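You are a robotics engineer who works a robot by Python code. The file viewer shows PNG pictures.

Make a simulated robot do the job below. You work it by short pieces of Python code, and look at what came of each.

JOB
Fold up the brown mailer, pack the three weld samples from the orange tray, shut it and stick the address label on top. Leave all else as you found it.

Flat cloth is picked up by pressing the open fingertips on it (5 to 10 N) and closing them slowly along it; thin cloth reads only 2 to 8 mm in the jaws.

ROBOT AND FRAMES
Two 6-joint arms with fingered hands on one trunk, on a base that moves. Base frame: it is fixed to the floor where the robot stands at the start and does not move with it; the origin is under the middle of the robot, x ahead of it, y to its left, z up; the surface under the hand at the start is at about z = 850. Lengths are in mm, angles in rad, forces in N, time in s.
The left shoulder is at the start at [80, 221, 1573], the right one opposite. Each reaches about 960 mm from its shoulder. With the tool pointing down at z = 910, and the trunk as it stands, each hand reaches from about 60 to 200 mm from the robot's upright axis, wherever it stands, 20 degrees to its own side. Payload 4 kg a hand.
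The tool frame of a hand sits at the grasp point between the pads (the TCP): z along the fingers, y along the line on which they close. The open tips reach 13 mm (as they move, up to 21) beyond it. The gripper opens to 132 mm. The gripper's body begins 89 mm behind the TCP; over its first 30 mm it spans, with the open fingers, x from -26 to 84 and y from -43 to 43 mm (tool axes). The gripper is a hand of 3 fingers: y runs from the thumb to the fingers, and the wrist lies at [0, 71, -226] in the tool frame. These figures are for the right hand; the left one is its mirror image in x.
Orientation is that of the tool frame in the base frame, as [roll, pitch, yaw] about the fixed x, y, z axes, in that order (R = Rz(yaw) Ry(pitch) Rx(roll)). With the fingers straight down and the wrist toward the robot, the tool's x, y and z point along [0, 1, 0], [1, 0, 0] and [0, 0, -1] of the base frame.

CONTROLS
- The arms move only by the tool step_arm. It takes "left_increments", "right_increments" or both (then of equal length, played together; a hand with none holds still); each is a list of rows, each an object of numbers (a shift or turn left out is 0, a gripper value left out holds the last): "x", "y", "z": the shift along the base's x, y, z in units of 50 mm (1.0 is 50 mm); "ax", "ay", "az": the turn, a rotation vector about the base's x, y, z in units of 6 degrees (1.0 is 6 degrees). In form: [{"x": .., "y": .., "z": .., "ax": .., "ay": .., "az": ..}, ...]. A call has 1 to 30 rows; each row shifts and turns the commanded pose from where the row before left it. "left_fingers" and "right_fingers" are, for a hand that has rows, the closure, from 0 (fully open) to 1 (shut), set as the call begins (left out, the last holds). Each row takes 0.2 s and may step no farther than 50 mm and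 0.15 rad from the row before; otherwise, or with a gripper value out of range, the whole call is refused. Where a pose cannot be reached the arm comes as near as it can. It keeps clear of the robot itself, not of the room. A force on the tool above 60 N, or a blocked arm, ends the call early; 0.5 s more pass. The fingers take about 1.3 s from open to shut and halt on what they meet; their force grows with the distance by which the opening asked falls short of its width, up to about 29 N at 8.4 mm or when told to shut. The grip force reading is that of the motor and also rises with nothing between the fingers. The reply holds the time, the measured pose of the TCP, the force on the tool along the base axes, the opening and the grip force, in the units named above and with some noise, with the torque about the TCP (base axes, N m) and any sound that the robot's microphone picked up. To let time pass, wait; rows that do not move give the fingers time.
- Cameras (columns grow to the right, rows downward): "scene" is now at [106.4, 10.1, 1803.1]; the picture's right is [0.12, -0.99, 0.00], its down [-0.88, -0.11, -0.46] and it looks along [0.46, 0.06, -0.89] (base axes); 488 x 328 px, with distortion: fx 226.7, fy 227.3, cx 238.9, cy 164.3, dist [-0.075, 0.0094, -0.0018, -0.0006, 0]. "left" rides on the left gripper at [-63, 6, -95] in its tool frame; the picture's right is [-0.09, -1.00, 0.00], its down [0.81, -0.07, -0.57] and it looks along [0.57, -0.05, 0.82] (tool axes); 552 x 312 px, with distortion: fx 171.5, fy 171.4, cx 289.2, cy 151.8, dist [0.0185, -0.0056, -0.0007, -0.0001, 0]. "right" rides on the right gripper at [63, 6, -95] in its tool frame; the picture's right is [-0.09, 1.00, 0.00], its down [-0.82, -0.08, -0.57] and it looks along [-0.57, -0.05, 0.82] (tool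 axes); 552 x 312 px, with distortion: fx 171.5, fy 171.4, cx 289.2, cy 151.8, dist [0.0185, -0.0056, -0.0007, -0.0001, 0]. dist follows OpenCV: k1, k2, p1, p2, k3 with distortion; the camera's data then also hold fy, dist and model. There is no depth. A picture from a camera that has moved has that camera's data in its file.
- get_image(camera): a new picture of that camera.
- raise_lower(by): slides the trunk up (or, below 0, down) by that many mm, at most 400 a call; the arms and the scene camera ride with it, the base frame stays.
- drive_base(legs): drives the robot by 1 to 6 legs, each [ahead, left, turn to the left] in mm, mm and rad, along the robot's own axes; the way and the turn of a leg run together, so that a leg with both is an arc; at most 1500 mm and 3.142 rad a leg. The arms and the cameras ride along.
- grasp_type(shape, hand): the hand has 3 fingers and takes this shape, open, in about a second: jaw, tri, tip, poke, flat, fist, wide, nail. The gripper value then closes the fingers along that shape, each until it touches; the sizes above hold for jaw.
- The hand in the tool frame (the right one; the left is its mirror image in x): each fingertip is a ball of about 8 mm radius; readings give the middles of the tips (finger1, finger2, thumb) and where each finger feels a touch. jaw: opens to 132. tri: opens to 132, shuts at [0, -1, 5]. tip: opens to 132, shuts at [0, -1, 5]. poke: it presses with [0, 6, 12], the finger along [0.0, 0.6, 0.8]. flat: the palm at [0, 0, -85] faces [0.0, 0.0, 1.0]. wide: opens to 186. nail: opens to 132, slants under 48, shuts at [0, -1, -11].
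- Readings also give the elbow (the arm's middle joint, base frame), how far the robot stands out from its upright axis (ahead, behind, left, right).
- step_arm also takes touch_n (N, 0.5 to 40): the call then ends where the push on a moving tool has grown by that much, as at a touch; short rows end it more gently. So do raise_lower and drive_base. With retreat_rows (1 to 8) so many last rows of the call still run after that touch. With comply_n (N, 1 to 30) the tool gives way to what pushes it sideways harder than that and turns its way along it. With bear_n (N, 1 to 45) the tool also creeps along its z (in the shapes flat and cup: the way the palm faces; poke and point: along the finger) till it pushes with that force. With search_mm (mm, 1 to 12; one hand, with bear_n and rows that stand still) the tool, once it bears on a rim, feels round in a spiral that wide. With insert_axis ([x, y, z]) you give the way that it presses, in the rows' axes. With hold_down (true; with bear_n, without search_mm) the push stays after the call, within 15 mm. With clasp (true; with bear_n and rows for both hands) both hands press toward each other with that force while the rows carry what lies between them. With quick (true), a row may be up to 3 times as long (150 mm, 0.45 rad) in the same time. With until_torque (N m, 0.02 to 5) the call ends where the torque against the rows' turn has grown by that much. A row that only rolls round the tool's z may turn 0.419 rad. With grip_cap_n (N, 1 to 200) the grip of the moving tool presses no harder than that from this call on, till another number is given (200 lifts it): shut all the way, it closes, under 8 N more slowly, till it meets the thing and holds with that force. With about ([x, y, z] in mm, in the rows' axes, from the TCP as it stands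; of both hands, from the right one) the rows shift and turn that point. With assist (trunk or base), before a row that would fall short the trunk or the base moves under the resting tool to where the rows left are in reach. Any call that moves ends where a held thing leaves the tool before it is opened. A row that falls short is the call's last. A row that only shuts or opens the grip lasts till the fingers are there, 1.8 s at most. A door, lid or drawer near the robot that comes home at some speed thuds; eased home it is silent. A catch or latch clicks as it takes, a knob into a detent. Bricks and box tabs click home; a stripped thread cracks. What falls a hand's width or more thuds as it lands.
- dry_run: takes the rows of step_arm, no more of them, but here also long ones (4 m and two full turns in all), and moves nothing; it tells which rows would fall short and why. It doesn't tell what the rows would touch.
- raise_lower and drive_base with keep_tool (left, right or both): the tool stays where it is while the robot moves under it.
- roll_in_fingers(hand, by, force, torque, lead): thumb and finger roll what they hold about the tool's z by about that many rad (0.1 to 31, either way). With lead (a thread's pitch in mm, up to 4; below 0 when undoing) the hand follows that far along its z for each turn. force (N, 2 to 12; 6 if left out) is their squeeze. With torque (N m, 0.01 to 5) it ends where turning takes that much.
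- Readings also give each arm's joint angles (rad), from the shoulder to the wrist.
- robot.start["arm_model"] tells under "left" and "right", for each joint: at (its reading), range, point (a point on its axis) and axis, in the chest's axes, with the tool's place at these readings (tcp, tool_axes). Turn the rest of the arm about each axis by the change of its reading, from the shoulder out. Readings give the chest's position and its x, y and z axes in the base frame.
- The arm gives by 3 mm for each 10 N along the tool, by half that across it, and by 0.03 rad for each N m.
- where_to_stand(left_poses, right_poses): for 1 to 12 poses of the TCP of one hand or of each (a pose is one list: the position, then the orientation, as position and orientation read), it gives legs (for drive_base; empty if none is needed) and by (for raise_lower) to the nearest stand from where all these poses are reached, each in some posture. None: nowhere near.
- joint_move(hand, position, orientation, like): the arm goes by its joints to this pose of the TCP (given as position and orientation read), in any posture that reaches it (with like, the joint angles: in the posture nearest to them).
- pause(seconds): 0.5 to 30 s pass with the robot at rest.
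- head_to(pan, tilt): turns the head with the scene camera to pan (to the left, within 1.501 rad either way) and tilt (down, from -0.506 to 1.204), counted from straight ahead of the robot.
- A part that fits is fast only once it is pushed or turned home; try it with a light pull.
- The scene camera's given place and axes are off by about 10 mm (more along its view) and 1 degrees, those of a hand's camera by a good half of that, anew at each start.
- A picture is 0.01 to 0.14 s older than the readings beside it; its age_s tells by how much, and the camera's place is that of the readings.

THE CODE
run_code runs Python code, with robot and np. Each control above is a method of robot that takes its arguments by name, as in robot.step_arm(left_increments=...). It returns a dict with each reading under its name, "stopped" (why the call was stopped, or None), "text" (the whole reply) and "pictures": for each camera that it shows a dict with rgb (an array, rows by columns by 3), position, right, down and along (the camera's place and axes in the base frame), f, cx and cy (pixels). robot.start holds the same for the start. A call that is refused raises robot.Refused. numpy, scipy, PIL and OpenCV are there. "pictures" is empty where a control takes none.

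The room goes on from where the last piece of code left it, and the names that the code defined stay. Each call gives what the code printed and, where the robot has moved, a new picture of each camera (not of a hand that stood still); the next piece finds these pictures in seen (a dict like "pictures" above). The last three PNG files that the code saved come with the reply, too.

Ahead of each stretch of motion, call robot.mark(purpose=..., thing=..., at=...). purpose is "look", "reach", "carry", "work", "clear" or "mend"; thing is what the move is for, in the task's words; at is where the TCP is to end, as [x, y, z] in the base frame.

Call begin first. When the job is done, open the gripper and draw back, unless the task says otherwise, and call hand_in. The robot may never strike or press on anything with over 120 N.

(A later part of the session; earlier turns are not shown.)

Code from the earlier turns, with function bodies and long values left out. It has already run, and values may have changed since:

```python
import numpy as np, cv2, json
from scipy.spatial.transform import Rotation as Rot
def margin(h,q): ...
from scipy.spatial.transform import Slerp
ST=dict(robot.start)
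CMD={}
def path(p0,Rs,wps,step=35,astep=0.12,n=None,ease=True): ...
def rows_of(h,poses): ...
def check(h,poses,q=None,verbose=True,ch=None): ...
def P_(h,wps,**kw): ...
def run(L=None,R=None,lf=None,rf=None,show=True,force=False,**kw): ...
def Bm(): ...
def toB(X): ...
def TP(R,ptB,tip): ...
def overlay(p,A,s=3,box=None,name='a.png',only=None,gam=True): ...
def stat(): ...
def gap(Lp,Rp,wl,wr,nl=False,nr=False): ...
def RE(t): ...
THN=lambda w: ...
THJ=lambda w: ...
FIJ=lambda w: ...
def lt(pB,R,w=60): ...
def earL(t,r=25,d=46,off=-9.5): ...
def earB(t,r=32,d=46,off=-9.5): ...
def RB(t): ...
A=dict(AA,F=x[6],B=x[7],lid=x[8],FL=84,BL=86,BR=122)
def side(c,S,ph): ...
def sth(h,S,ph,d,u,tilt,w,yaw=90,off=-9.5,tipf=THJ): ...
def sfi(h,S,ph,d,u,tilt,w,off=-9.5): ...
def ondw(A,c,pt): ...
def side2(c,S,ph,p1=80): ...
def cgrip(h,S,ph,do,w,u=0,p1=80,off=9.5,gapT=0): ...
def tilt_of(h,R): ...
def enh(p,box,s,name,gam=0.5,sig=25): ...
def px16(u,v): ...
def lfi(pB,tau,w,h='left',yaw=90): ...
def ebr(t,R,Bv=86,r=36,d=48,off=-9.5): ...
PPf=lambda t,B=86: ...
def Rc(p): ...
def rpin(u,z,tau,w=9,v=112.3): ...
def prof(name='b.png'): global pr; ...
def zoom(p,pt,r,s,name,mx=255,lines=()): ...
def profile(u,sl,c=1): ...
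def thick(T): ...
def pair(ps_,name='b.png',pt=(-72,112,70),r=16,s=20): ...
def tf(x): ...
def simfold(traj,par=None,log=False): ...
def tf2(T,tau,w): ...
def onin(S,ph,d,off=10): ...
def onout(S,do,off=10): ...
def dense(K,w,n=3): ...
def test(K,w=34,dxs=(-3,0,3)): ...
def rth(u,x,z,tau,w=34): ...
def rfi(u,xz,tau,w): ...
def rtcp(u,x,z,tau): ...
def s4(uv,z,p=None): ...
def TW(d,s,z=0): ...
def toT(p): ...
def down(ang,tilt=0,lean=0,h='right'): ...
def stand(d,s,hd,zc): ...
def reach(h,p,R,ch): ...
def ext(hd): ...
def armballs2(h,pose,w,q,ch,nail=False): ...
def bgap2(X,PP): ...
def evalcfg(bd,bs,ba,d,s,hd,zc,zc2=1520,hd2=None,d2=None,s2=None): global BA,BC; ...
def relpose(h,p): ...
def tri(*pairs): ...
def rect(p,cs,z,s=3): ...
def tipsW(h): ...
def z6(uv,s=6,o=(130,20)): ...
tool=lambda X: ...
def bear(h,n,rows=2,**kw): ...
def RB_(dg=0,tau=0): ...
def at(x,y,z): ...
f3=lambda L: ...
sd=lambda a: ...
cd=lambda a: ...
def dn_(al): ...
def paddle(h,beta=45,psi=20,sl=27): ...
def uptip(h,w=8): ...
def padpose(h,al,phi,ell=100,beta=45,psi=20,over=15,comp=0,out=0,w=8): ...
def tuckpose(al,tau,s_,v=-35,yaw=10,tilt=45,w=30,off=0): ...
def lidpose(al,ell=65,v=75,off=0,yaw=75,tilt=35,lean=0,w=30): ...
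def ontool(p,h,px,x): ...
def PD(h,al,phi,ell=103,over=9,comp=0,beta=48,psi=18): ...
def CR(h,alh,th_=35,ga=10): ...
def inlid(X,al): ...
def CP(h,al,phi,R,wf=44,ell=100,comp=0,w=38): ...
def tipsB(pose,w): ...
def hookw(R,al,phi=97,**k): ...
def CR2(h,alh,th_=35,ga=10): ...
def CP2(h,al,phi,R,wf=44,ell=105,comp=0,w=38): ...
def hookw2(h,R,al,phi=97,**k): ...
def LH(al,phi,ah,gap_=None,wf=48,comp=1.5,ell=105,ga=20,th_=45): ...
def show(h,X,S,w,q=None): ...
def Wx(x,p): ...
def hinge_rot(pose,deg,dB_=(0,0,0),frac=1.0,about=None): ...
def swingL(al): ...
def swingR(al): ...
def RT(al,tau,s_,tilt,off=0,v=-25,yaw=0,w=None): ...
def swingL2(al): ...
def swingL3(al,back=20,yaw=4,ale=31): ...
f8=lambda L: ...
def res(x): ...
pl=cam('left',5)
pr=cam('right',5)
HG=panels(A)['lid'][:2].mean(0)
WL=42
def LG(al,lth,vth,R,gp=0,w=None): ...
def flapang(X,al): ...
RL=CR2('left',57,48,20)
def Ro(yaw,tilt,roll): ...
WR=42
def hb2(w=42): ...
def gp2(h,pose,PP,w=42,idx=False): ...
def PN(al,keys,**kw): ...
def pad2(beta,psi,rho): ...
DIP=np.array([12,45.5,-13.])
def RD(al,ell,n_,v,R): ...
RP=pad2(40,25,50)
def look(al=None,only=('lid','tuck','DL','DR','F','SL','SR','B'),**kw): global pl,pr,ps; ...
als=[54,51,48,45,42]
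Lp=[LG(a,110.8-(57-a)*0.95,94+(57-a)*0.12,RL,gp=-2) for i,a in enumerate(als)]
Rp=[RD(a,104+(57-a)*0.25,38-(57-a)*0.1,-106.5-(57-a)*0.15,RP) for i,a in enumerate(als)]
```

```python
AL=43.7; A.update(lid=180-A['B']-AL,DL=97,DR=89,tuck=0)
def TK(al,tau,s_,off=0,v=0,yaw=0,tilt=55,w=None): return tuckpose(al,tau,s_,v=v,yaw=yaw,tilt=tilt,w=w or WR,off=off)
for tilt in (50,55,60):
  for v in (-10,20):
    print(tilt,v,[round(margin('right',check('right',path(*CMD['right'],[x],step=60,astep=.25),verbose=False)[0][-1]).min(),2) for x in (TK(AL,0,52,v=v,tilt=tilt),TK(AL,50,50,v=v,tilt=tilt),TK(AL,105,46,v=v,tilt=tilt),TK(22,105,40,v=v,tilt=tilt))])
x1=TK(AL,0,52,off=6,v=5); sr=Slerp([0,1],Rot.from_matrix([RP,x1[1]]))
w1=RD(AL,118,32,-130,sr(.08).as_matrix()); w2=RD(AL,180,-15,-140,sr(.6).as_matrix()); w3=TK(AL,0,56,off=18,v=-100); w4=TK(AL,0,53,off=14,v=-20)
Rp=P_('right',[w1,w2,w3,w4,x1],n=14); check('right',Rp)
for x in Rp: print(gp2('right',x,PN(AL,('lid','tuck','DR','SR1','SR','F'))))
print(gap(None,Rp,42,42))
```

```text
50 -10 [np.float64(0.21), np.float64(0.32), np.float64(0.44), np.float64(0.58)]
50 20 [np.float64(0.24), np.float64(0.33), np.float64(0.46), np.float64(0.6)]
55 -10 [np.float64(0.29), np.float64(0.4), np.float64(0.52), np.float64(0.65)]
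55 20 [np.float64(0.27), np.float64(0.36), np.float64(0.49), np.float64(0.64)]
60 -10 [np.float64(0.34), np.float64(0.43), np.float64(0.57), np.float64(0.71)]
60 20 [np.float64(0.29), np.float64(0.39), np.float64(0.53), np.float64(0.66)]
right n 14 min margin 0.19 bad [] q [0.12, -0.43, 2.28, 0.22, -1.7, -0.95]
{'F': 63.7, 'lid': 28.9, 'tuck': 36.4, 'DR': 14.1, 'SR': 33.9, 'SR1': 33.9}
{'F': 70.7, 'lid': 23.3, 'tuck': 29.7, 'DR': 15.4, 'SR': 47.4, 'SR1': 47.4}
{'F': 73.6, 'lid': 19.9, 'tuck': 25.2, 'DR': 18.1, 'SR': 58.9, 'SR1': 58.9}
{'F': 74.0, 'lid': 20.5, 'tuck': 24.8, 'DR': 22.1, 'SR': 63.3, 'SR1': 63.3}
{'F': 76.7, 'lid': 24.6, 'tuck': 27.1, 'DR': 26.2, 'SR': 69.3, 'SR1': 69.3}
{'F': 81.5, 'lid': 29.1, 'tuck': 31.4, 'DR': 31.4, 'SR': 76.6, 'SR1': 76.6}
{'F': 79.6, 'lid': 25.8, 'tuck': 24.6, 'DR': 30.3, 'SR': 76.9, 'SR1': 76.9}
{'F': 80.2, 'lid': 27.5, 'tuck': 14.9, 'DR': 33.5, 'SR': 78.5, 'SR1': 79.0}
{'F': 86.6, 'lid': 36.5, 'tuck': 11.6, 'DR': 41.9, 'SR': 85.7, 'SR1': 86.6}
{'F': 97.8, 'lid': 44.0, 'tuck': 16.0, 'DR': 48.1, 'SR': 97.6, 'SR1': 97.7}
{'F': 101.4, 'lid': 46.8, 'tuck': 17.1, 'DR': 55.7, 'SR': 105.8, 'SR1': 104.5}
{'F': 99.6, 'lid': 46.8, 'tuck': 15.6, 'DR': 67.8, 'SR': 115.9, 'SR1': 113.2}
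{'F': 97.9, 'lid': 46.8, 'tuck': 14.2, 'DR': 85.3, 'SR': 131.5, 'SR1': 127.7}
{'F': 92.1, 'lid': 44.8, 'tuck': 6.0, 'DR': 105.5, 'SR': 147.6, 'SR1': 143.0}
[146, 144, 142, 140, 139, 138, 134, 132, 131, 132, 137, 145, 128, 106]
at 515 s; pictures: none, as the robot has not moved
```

```python
x1=TK(AL,0,52,off=5,v=5,tilt=58); sr=Slerp([0,1],Rot.from_matrix([RP,x1[1]]))
w1=RD(AL,118,32,-130,sr(.08).as_matrix()); w2=RD(AL,180,-15,-140,sr(.6).as_matrix()); w3=TK(AL,0,56,off=18,v=-100,tilt=58); w4=TK(AL,0,53,off=13,v=-20,tilt=58)
Rp=P_('right',[w1,w2,w3,w4,x1],n=12); _,bad,m=check('right',Rp); assert not bad and min(min(gp2('right',x,PN(AL,('lid','tuck','DR','SR1','SR','F'))).values()) for x in Rp)>4
robot.mark(purpose='reach',thing='tuck flap of the lid',at=x1[0].round().tolist())
r=run(R=Rp); stat(); look(AL)
```

```text
right n 12 min margin 0.22 bad [] q [0.16, -0.45, 2.27, 0.27, -1.65, -0.98]
t=517.8 stop=None
 l p=[466.8, 168.1, 977.5] F=[-0.6, 0.3, 1.3] T=[0.02, 0.0, 0.01] w=42.1 g=0.1
 r p=[564.7, 94.9, 1043.2] F=[-0.7, 0.0, 0.4] T=[-0.01, -0.01, -0.02] w=42.3 g=0.2
  left_touch: [None, [16.2, 29.3, 14.2], [1.3, -22.8, 7.2]]
  right joints allow a turn about the tool's z of: [0.698, -1.571]
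   right off [-0.2  1.5 -1. ] rot [-0.  -0.2 -0. ]
left tips [[-29.9, 126.9, 103.9], [-44.2, 108.6, 114.1], [8.0, 98.0, 139.0]] F_B [0.2 0.6 1.3] touch [None, [-44.8, 101.2, 108.7], [3.4, 97.9, 134.4]]
right tips [[-56.7, 17.5, 215.0], [-57.4, -6.5, 214.3], [-88.5, 5.3, 165.5]] F_B [-0.1  0.7  0.4] touch None
at 518 s; pictures: scene, right, a.png, b.png, c.png
```

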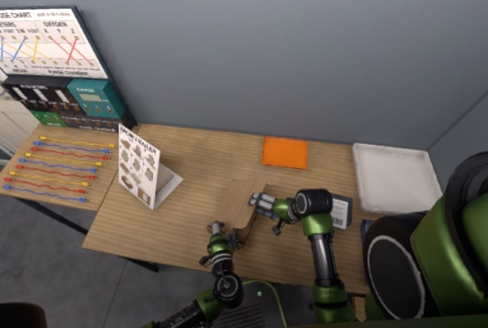

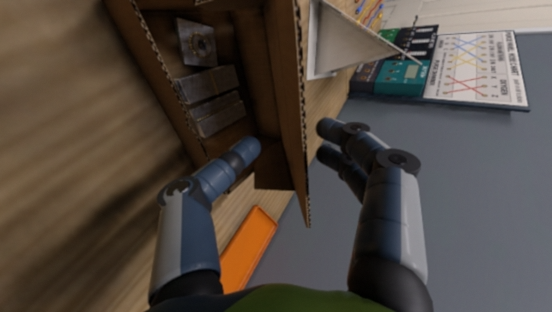

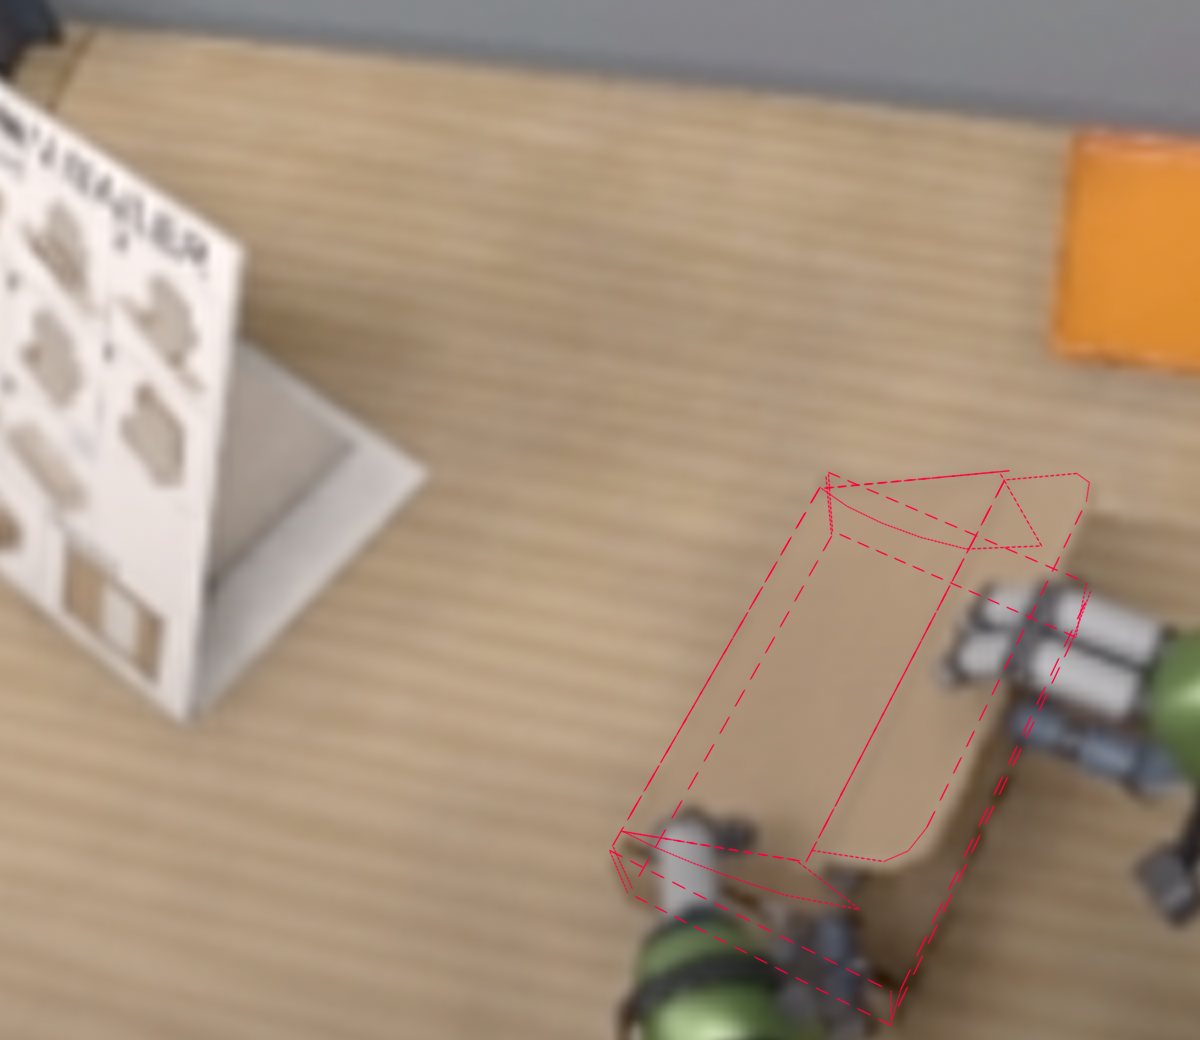

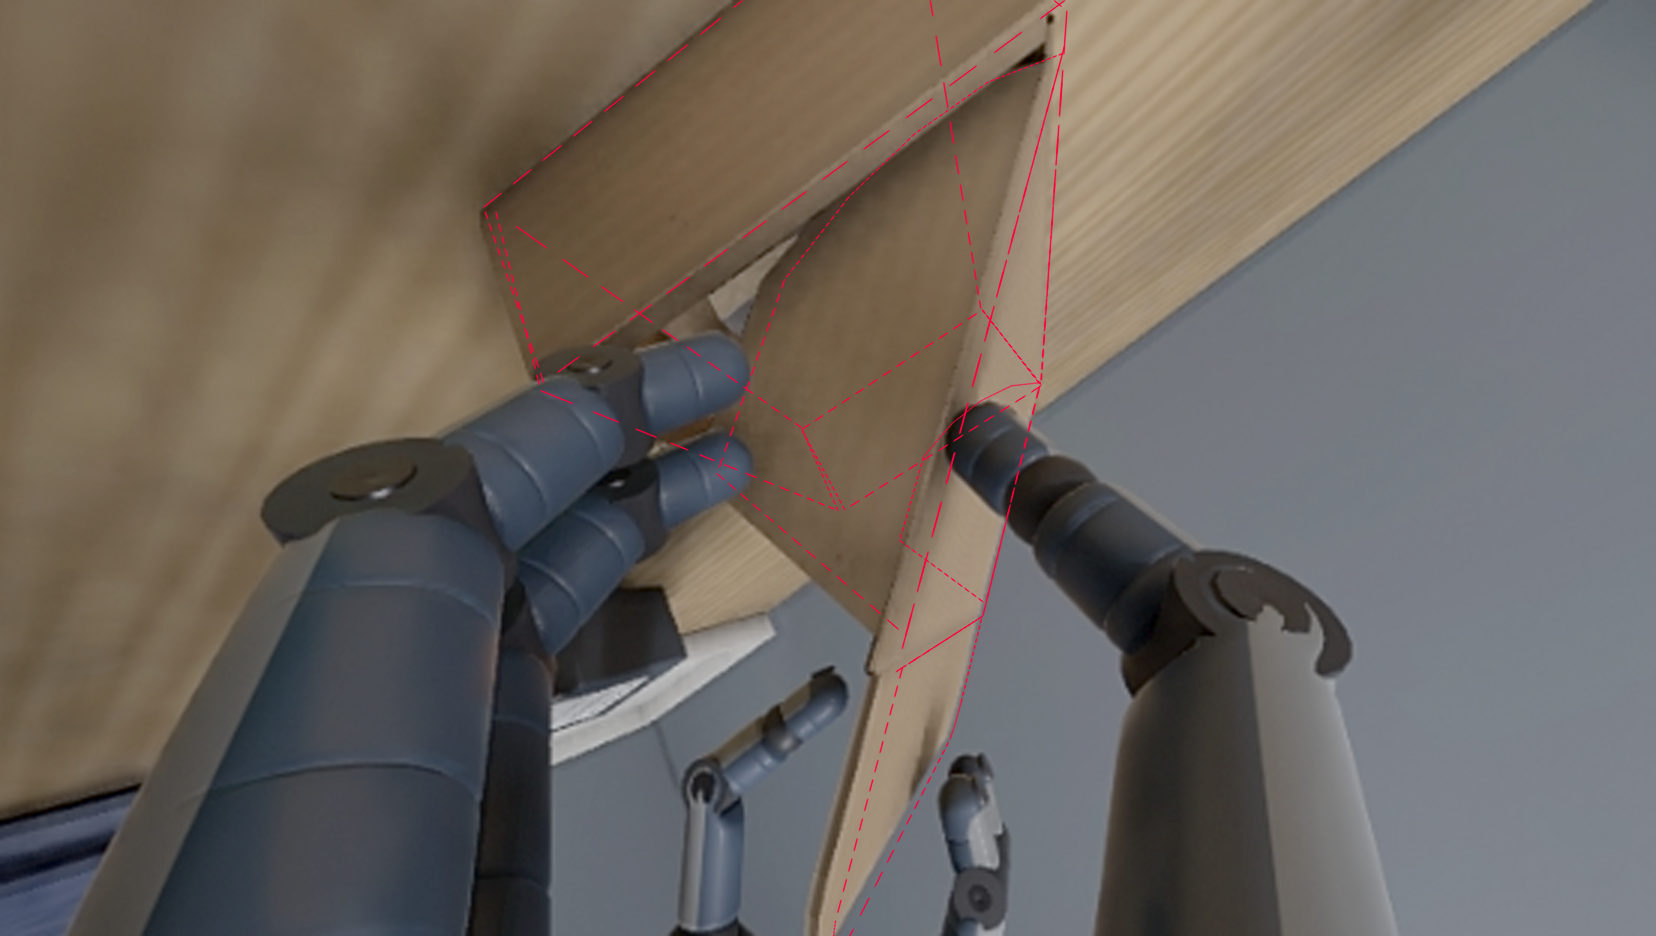

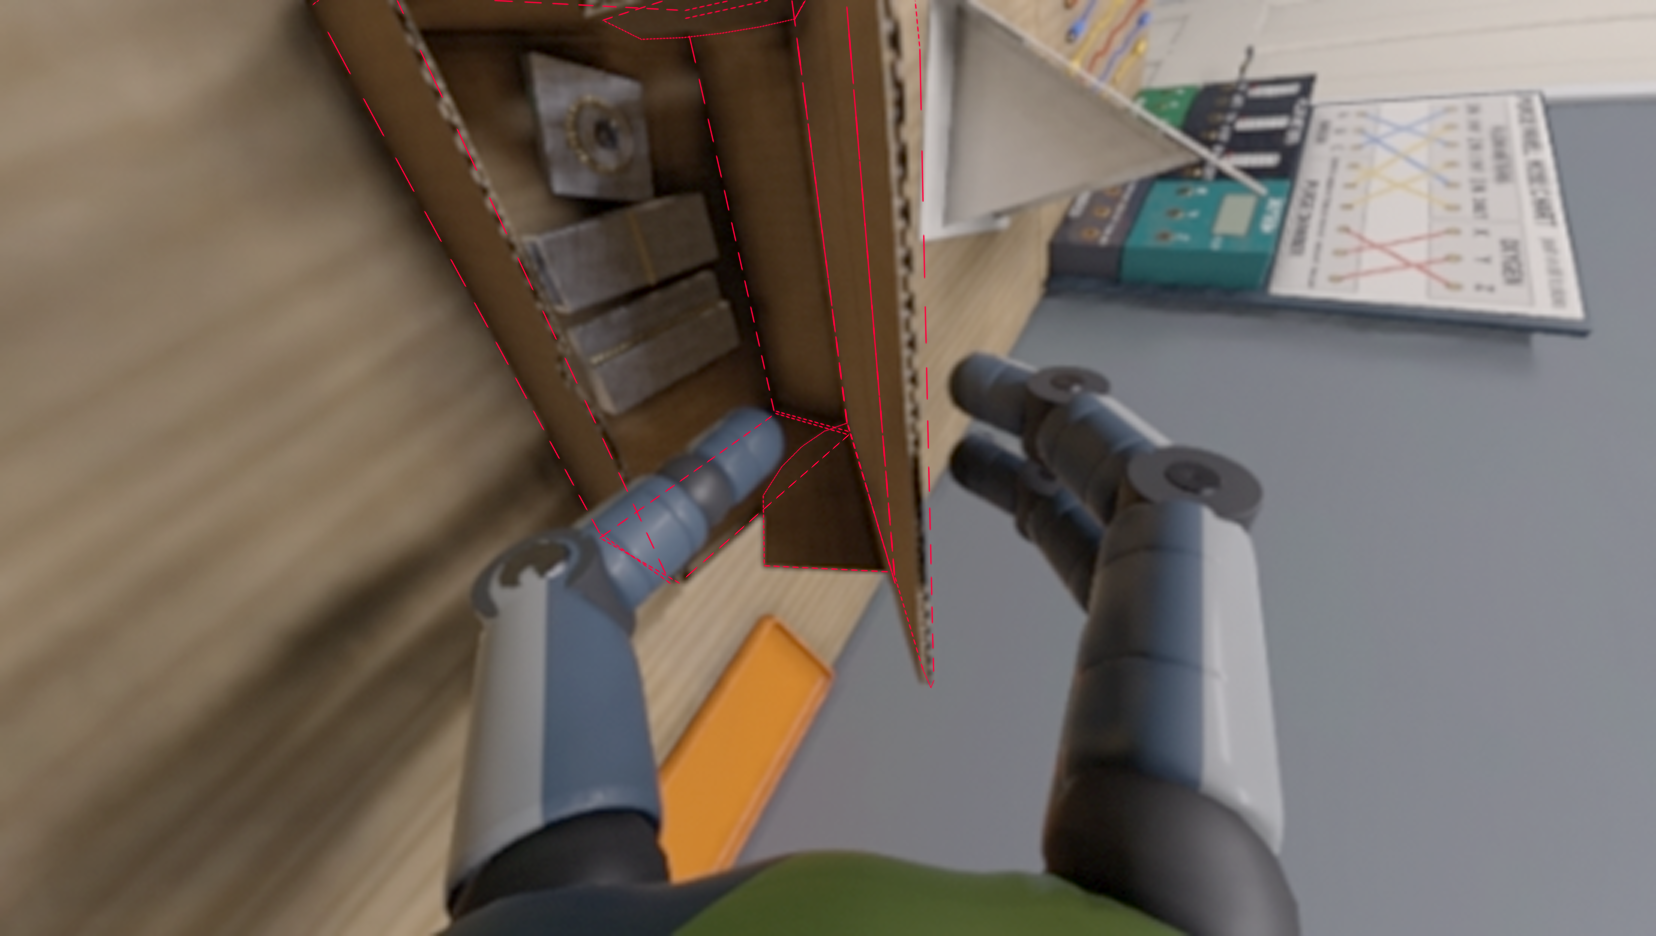

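```python
AL=42.3
Rp=[TK(AL,t,54-t*0.13,off=o,v=5,tilt=58) for t,o in ((0,1),(7,-.5),(14,-1),(21,-1),(28,-1.5),(35,-1.5))]
check('right',Rp); print([round(np.linalg.norm(b[0]-a[0]),1) for a,b in zip([CMD['right']]+Rp,Rp)])
robot.mark(purpose='work',thing='tuck flap of the lid',at=Rp[-1][0].round().tolist())
r=run(R=Rp); stat(); look(AL,tuck=35)
```

```text
right n 6 min margin 0.30 bad [] q [0.25, -0.49, 2.19, 0.28, -1.56, -1.11]
[np.float64(9.2), np.float64(8.0), np.float64(6.9), np.float64(6.3), np.float64(6.7), np.float64(6.1)]
t=519.5 stop=None
 l p=[466.6, 167.7, 977.2] F=[-1.6, -0.3, -0.6] T=[0.04, 0.02, -0.04] w=42.6 g=0.1
 r p=[562.0, 74.7, 1020.3] F=[0.4, -0.8, 2.7] T=[0.05, -0.02, -0.01] w=41.9 g=0.0
  left_touch: [None, [16.5, 30.8, 14.4], None]
  right_touch: [[10.7, 23.3, 4.9], [-12.0, 23.3, 4.7], None]
  right hand out of reach, approached as far as the arm can: row 5 (row 5: the arm would meet the robot's body; short by 4.0 mm and 0.0 rad)
  right joints allow a turn about the tool's z of: [0.0, -1.396]
   right off [-0.2  4.  10.9] rot [ 0.  -0.1  0.1]
left tips [[-30.3, 127.1, 103.6], [-45.4, 109.8, 112.7], [8.3, 98.7, 138.6]] F_B [-0.5  1.6 -0.6] touch [None, [-46.5, 101.6, 107.6], None]
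right tips [[-77.7, 18.5, 192.8], [-76.7, -6.6, 193.4], [-108.9, 5.6, 142.6]] F_B [-0.7 -0.5  2.7] touch [[-80.4, 16.5, 187.5], [-80.5, -6.2, 187.7], None]
at 519 s; pictures: scene, right, a.png, b.png, c.png
```

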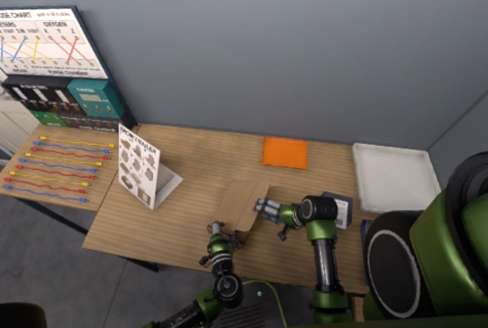

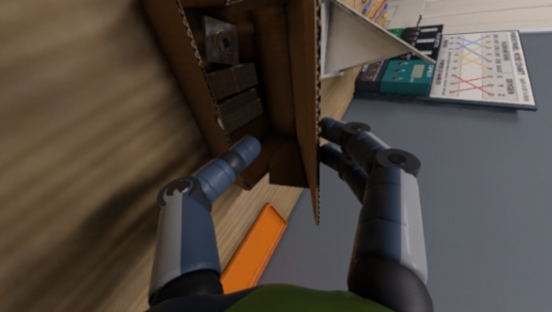

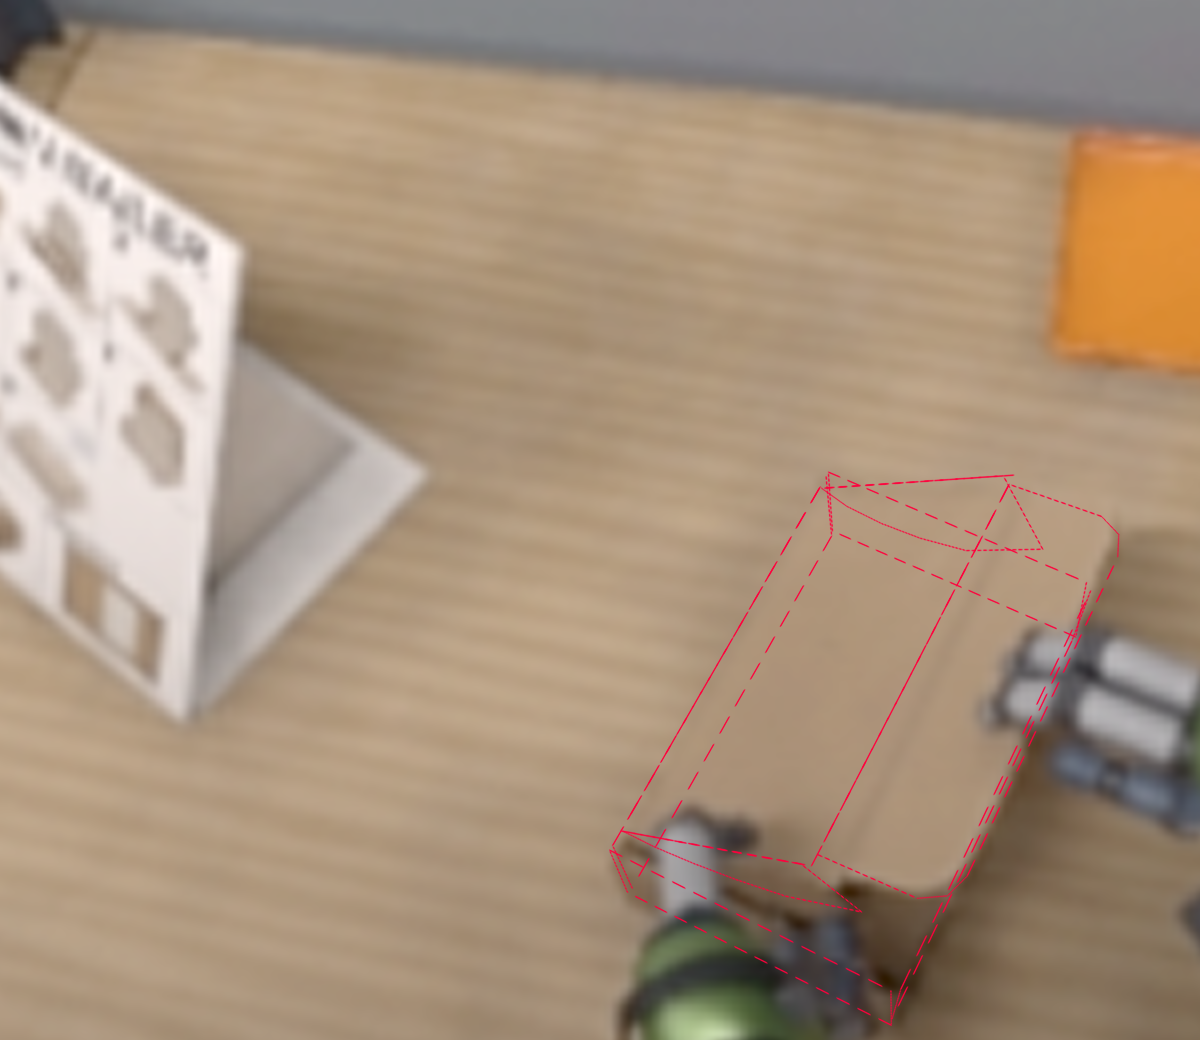

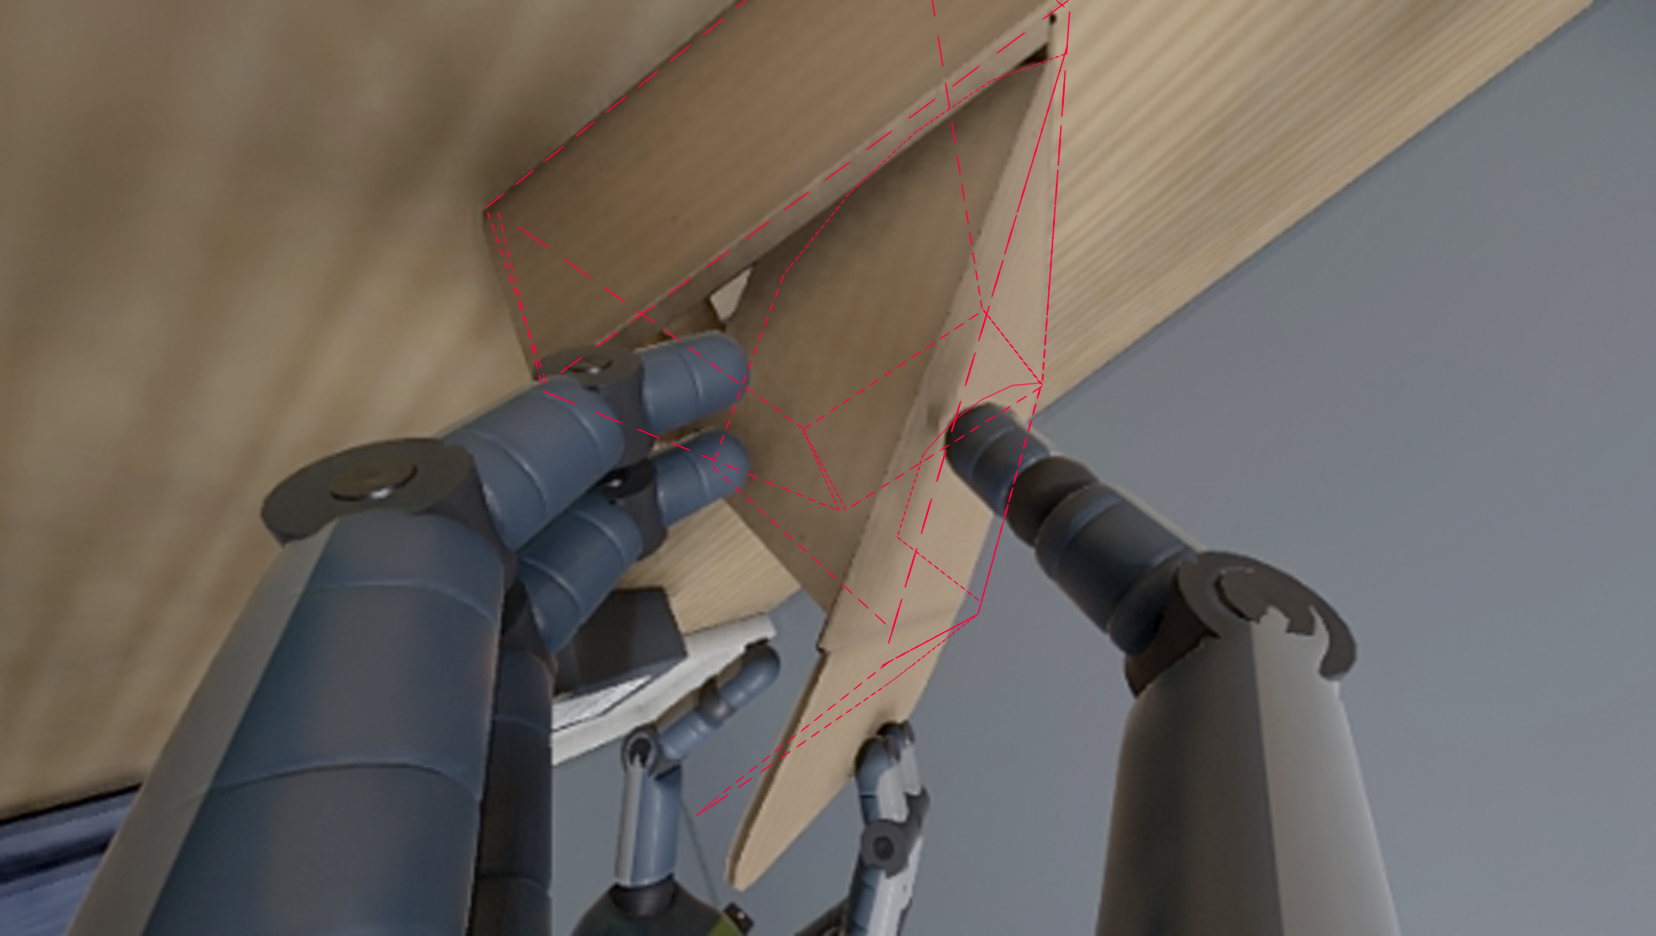

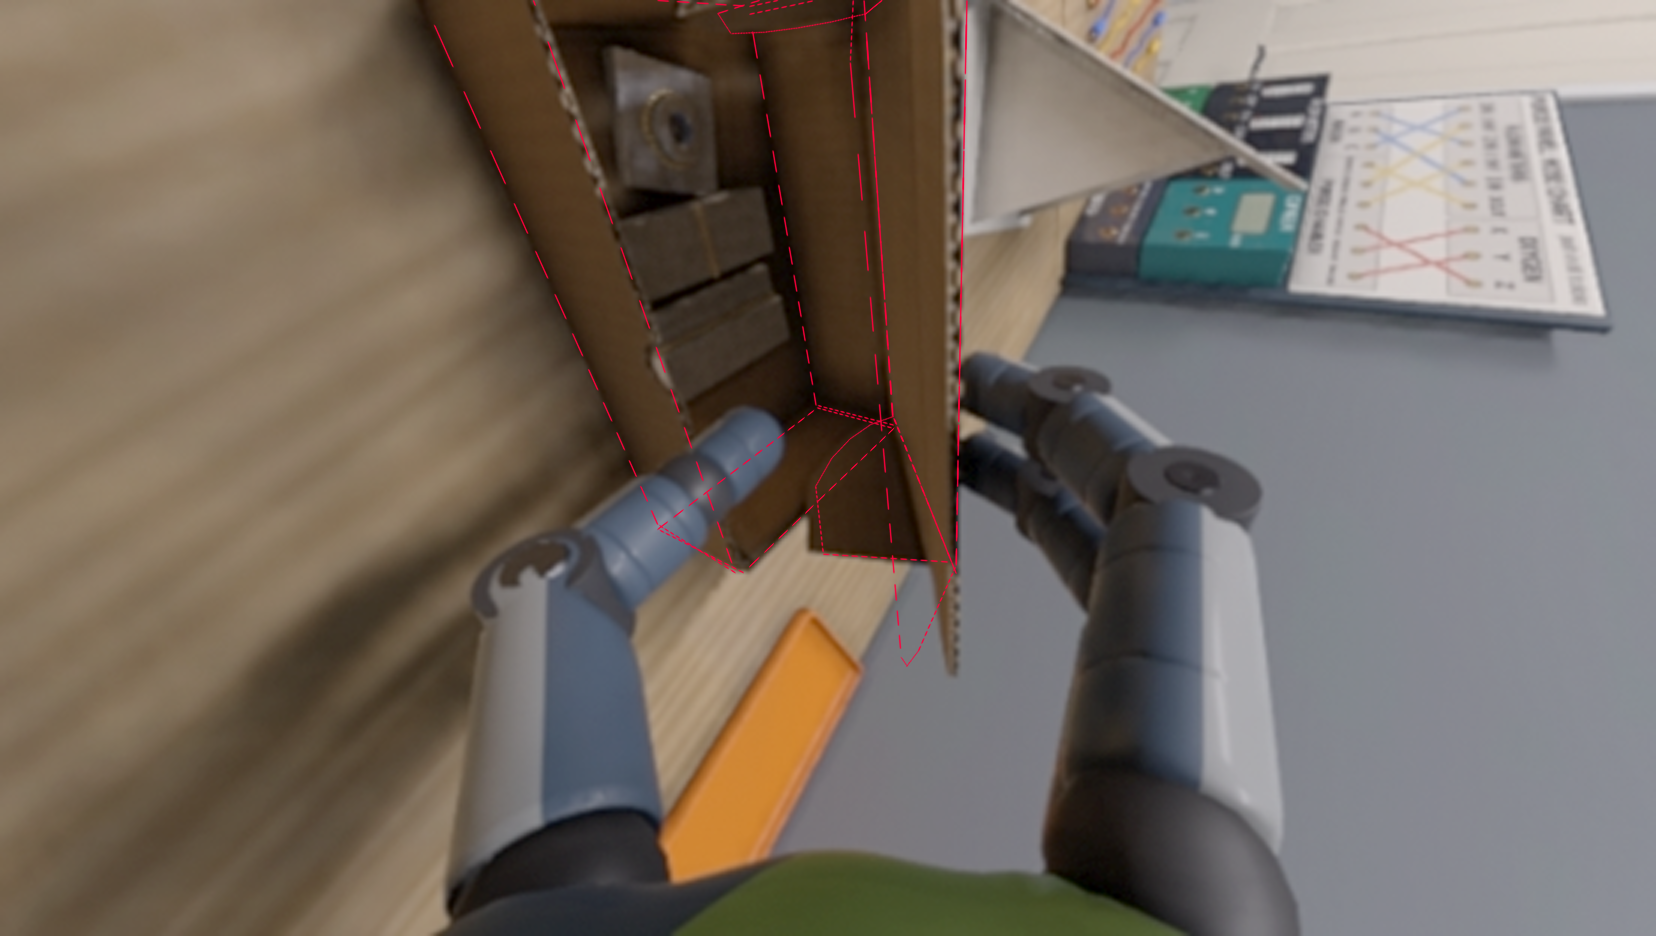

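```python
A.update(lid=180-A['B']-37,tuck=9,DL=95,DR=89)
overlay(pl,A,s=4,box=(140,0,380,312),name='b.png',only=['lid','tuck','DL','SL','SL1','B']); overlay(pr,A,s=4,box=(130,0,400,240),name='c.png',only=['lid','tuck','DR','F','SR','SR1','B'])
print(ST['right_elbow'],ST['chest position'],ST['robot x, y, heading'],ST['trunk travel left (down, up)'])
def dry(h,poses):
    r=robot.dry_run(**{h+'_increments':rows_of(h,poses)}); print(r['text'][:900])
for v in (-30,-55):
    dry('right',[TK(45,0,54,off=3,v=v,tilt=58)]+[TK(45,t,52,v=v,tilt=58) for t in (20,40,60,80)]+[TK(a,t,48,v=v,tilt=58) for a,t in ((35,95),(25,105),(18,103))])
```

```text
[217.9, -189.5, 1182.9] [169.4, -2.4, 1529.8] [165.2, -2.8, 0.582] [-782.0, 58.0]
right hand would fall short: row 3, 4 (row 3: the arm would meet the robot's body; short by 7.0 mm and 0.0 rad; another posture of the arm reaches the last pose; with assist the robot looks for a place from which the rows are in reach)
right fingertips at the last pose, as now bent (base frame): [[588.0, 90.0, 917.0], [612.0, 87.0, 917.0], [596.0, 56.0, 867.0]]
every row is in reach
right fingertips at the last pose, as now bent (base frame): [[613.0, 87.0, 917.0], [637.0, 84.0, 917.0], [621.0, 53.0, 867.0]]
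at 519 s; pictures: scene, b.png, c.png
```

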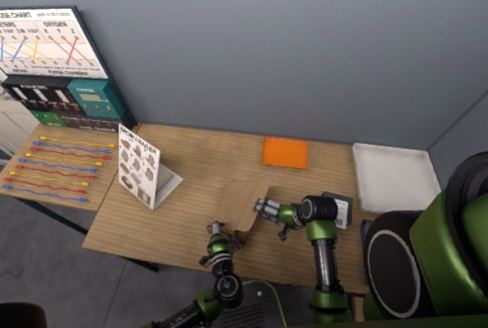

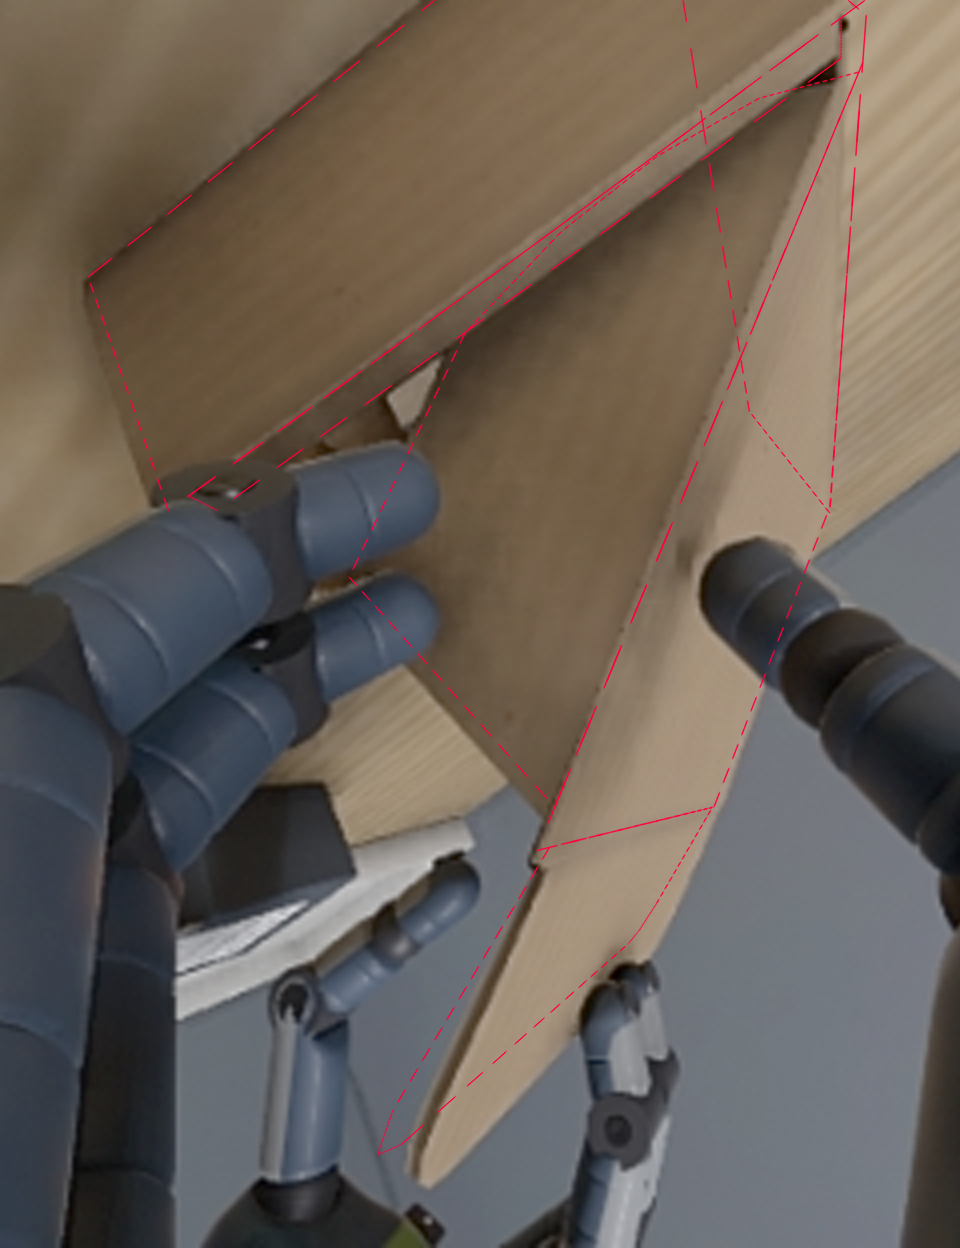

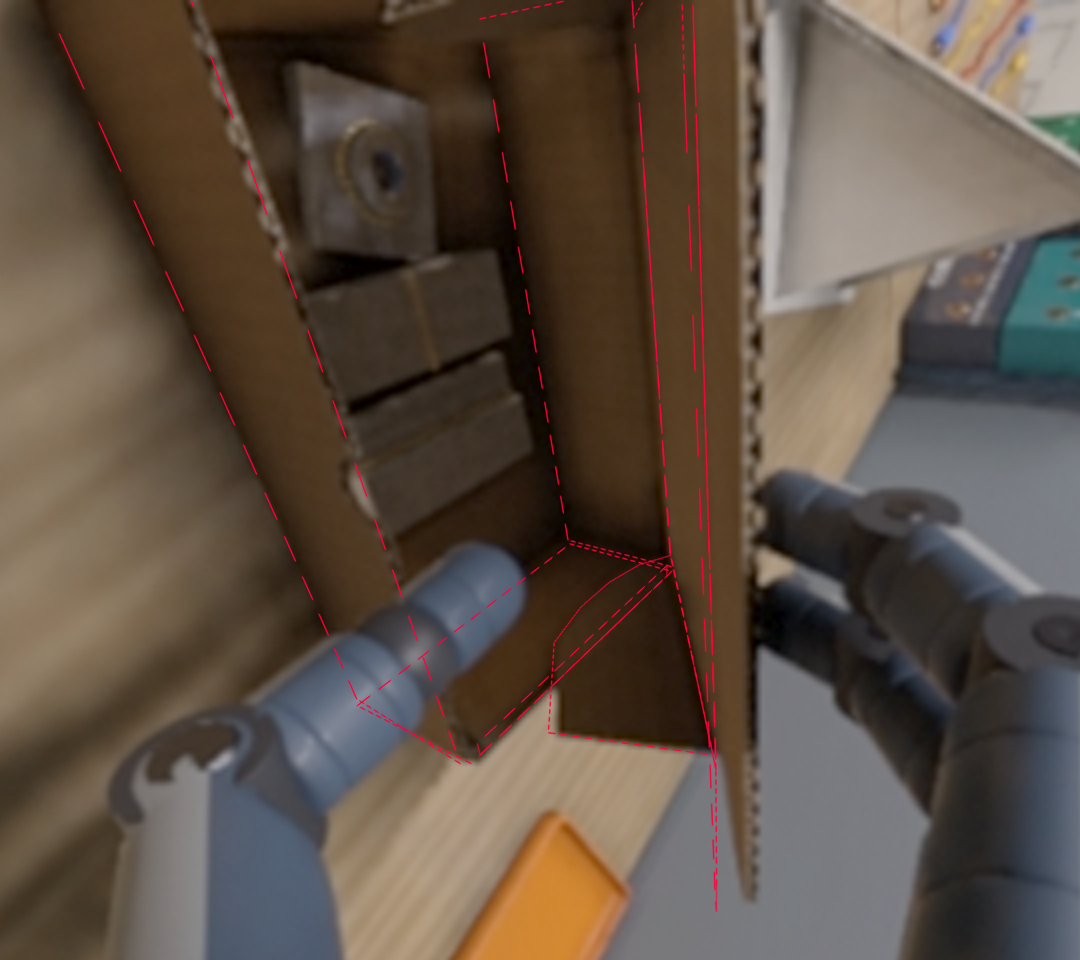

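```python
WL=69
def LK(al,ell,n_,v,w=None,R=None):
    R=RL if R is None else R; d,n=dn_(al); F=np.array([[12,(w or WL)/2+8,5],[-12,(w or WL)/2+8,5]]); k=np.argmin((F@R.T)@(Bm()@[0,1,0]))
    return (TP(R,HG+[-2,0,0]+ell*d+n_*n+[0,v,0],F[k]),R)
xa=LK(46,106,69.5,115); xb=LK(46,106,68.5,97)
for x in (xa,xb): print(inlid(tipsB(x,WL),46).round(0).tolist(),tipsB(x,WL)[:,2].round(0),gp2('left',x,PN(46,('lid','tuck','DL','SL1','SL'),DL=89,tuck=0),w=WL,idx=True))
Lp=P_('left',[xa],n=6)
for x in Lp: print(inlid(tipsB(x,WL),38).round(0).tolist(),gp2('left',x,PN(38,('lid','tuck','DL','SL1','SL'),DL=89,tuck=0),w=WL))
Rp=P_('right',[TK(42,0,54,off=0,v=2,tilt=58),TK(46,0,54,off=4,v=-12,tilt=58),TK(46,0,54,off=4,v=-55,tilt=58)],n=6)
check('left',Lp); check('right',Rp); dry('right',Rp)
```

```text
[[107.0, 71.0, 115.0], [90.0, 68.0, 132.0], [84.0, -10.0, 94.0]] [ 97.  87. 136.] {'lid': (0.1, 24), 'tuck': (43.7, 31), 'DL': (4.3, 24), 'SL': (14.9, 0), 'SL1': (14.9, 0)}
[[107.0, 70.0, 97.0], [90.0, 67.0, 114.0], [84.0, -11.0, 76.0]] [ 98.  88. 137.] {'lid': (1.1, 24), 'tuck': (36.6, 33), 'DL': (2.2, 0), 'SL': (9.1, 0), 'SL1': (8.9, 0)}
[[124.0, 52.0, 112.0], [107.0, 51.0, 129.0], [90.0, -25.0, 92.0]] {'lid': 15.5, 'tuck': 47.9, 'DL': -1.7, 'SL': 19.9, 'SL1': 19.9}
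[[123.0, 52.0, 113.0], [106.0, 52.0, 130.0], [88.0, -25.0, 92.0]] {'lid': 14.7, 'tuck': 49.4, 'DL': -1.7, 'SL': 18.7, 'SL1': 18.7}
[[121.0, 53.0, 113.0], [104.0, 53.0, 130.0], [87.0, -24.0, 93.0]] {'lid': 14.0, 'tuck': 50.8, 'DL': -1.5, 'SL': 17.7, 'SL1': 17.7}
[[120.0, 54.0, 114.0], [102.0, 53.0, 131.0], [85.0, -23.0, 93.0]] {'lid': 13.2, 'tuck': 52.3, 'DL': -1.0, 'SL': 16.7, 'SL1': 16.7}
[[118.0, 55.0, 114.0], [101.0, 54.0, 131.0], [83.0, -22.0, 94.0]] {'lid': 12.5, 'tuck': 53.8, 'DL': -0.5, 'SL': 15.7, 'SL1': 15.7}
[[116.0, 55.0, 115.0], [99.0, 55.0, 132.0], [82.0, -22.0, 94.0]] {'lid': 11.7, 'tuck': 55.3, 'DL': 0.0, 'SL': 14.9, 'SL1': 14.9}
left n 6 min margin 0.63 bad [] q [-1.23, -0.41, 1.88, -1.34, -1.28, -1.09]
right n 6 min margin 0.27 bad [] q [0.26, -0.29, 2.17, 0.29, -1.74, -1.06]
every row is in reach
right fingertips at the last pose, as now bent (base frame): [[616.0, 110.0, 1072.0], [640.0, 107.0, 1072.0], [624.0, 76.0, 1022.0]]
at 519 s; pictures: scene
```

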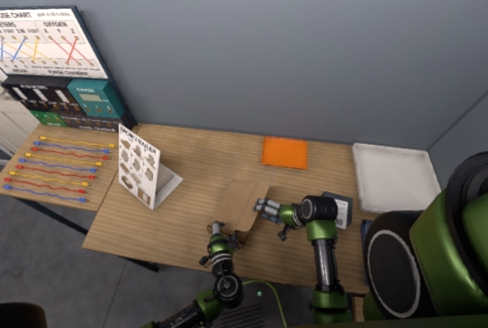

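```python
robot.mark(purpose='mend',thing='lid of the mailer, to support it for folding the tuck flap',at=xa[0].round().tolist())
r=run(L=Lp,R=Rp,lf=1-WL/132); stat(); look(46,DL=89,tuck=0)
```

```text
t=521.4 stop=None
 l p=[465.3, 172.3, 968.8] F=[-0.2, 0.3, 0.5] T=[-0.01, -0.01, -0.02] w=69.2 g=0.1
 r p=[625.3, 89.5, 1049.5] F=[0.0, 0.5, -0.5] T=[0.03, -0.04, -0.01] w=41.7 g=0.1
  left joints allow a turn about the tool's z of: [1.222, -4.712]
  right joints allow a turn about the tool's z of: [0.524, -1.222]
   left off [-1.2  0.2  1.5] rot [ 0.1  0.1 -0.2]
   right off [ 0.3 -0.7 -0.7] rot [ 0.  -0.1  0. ]
left tips [[-36.0, 133.1, 88.6], [-50.8, 117.2, 97.7], [23.6, 95.6, 137.4]] F_B [0.3 0.2 0.5] touch None
right tips [[-55.2, -43.4, 221.3], [-54.1, -67.5, 221.3], [-86.8, -55.4, 171.8]] F_B [ 0.5  0.1 -0.5] touch None
at 521 s; pictures: scene, right, left, a.png, b.png, c.png
```

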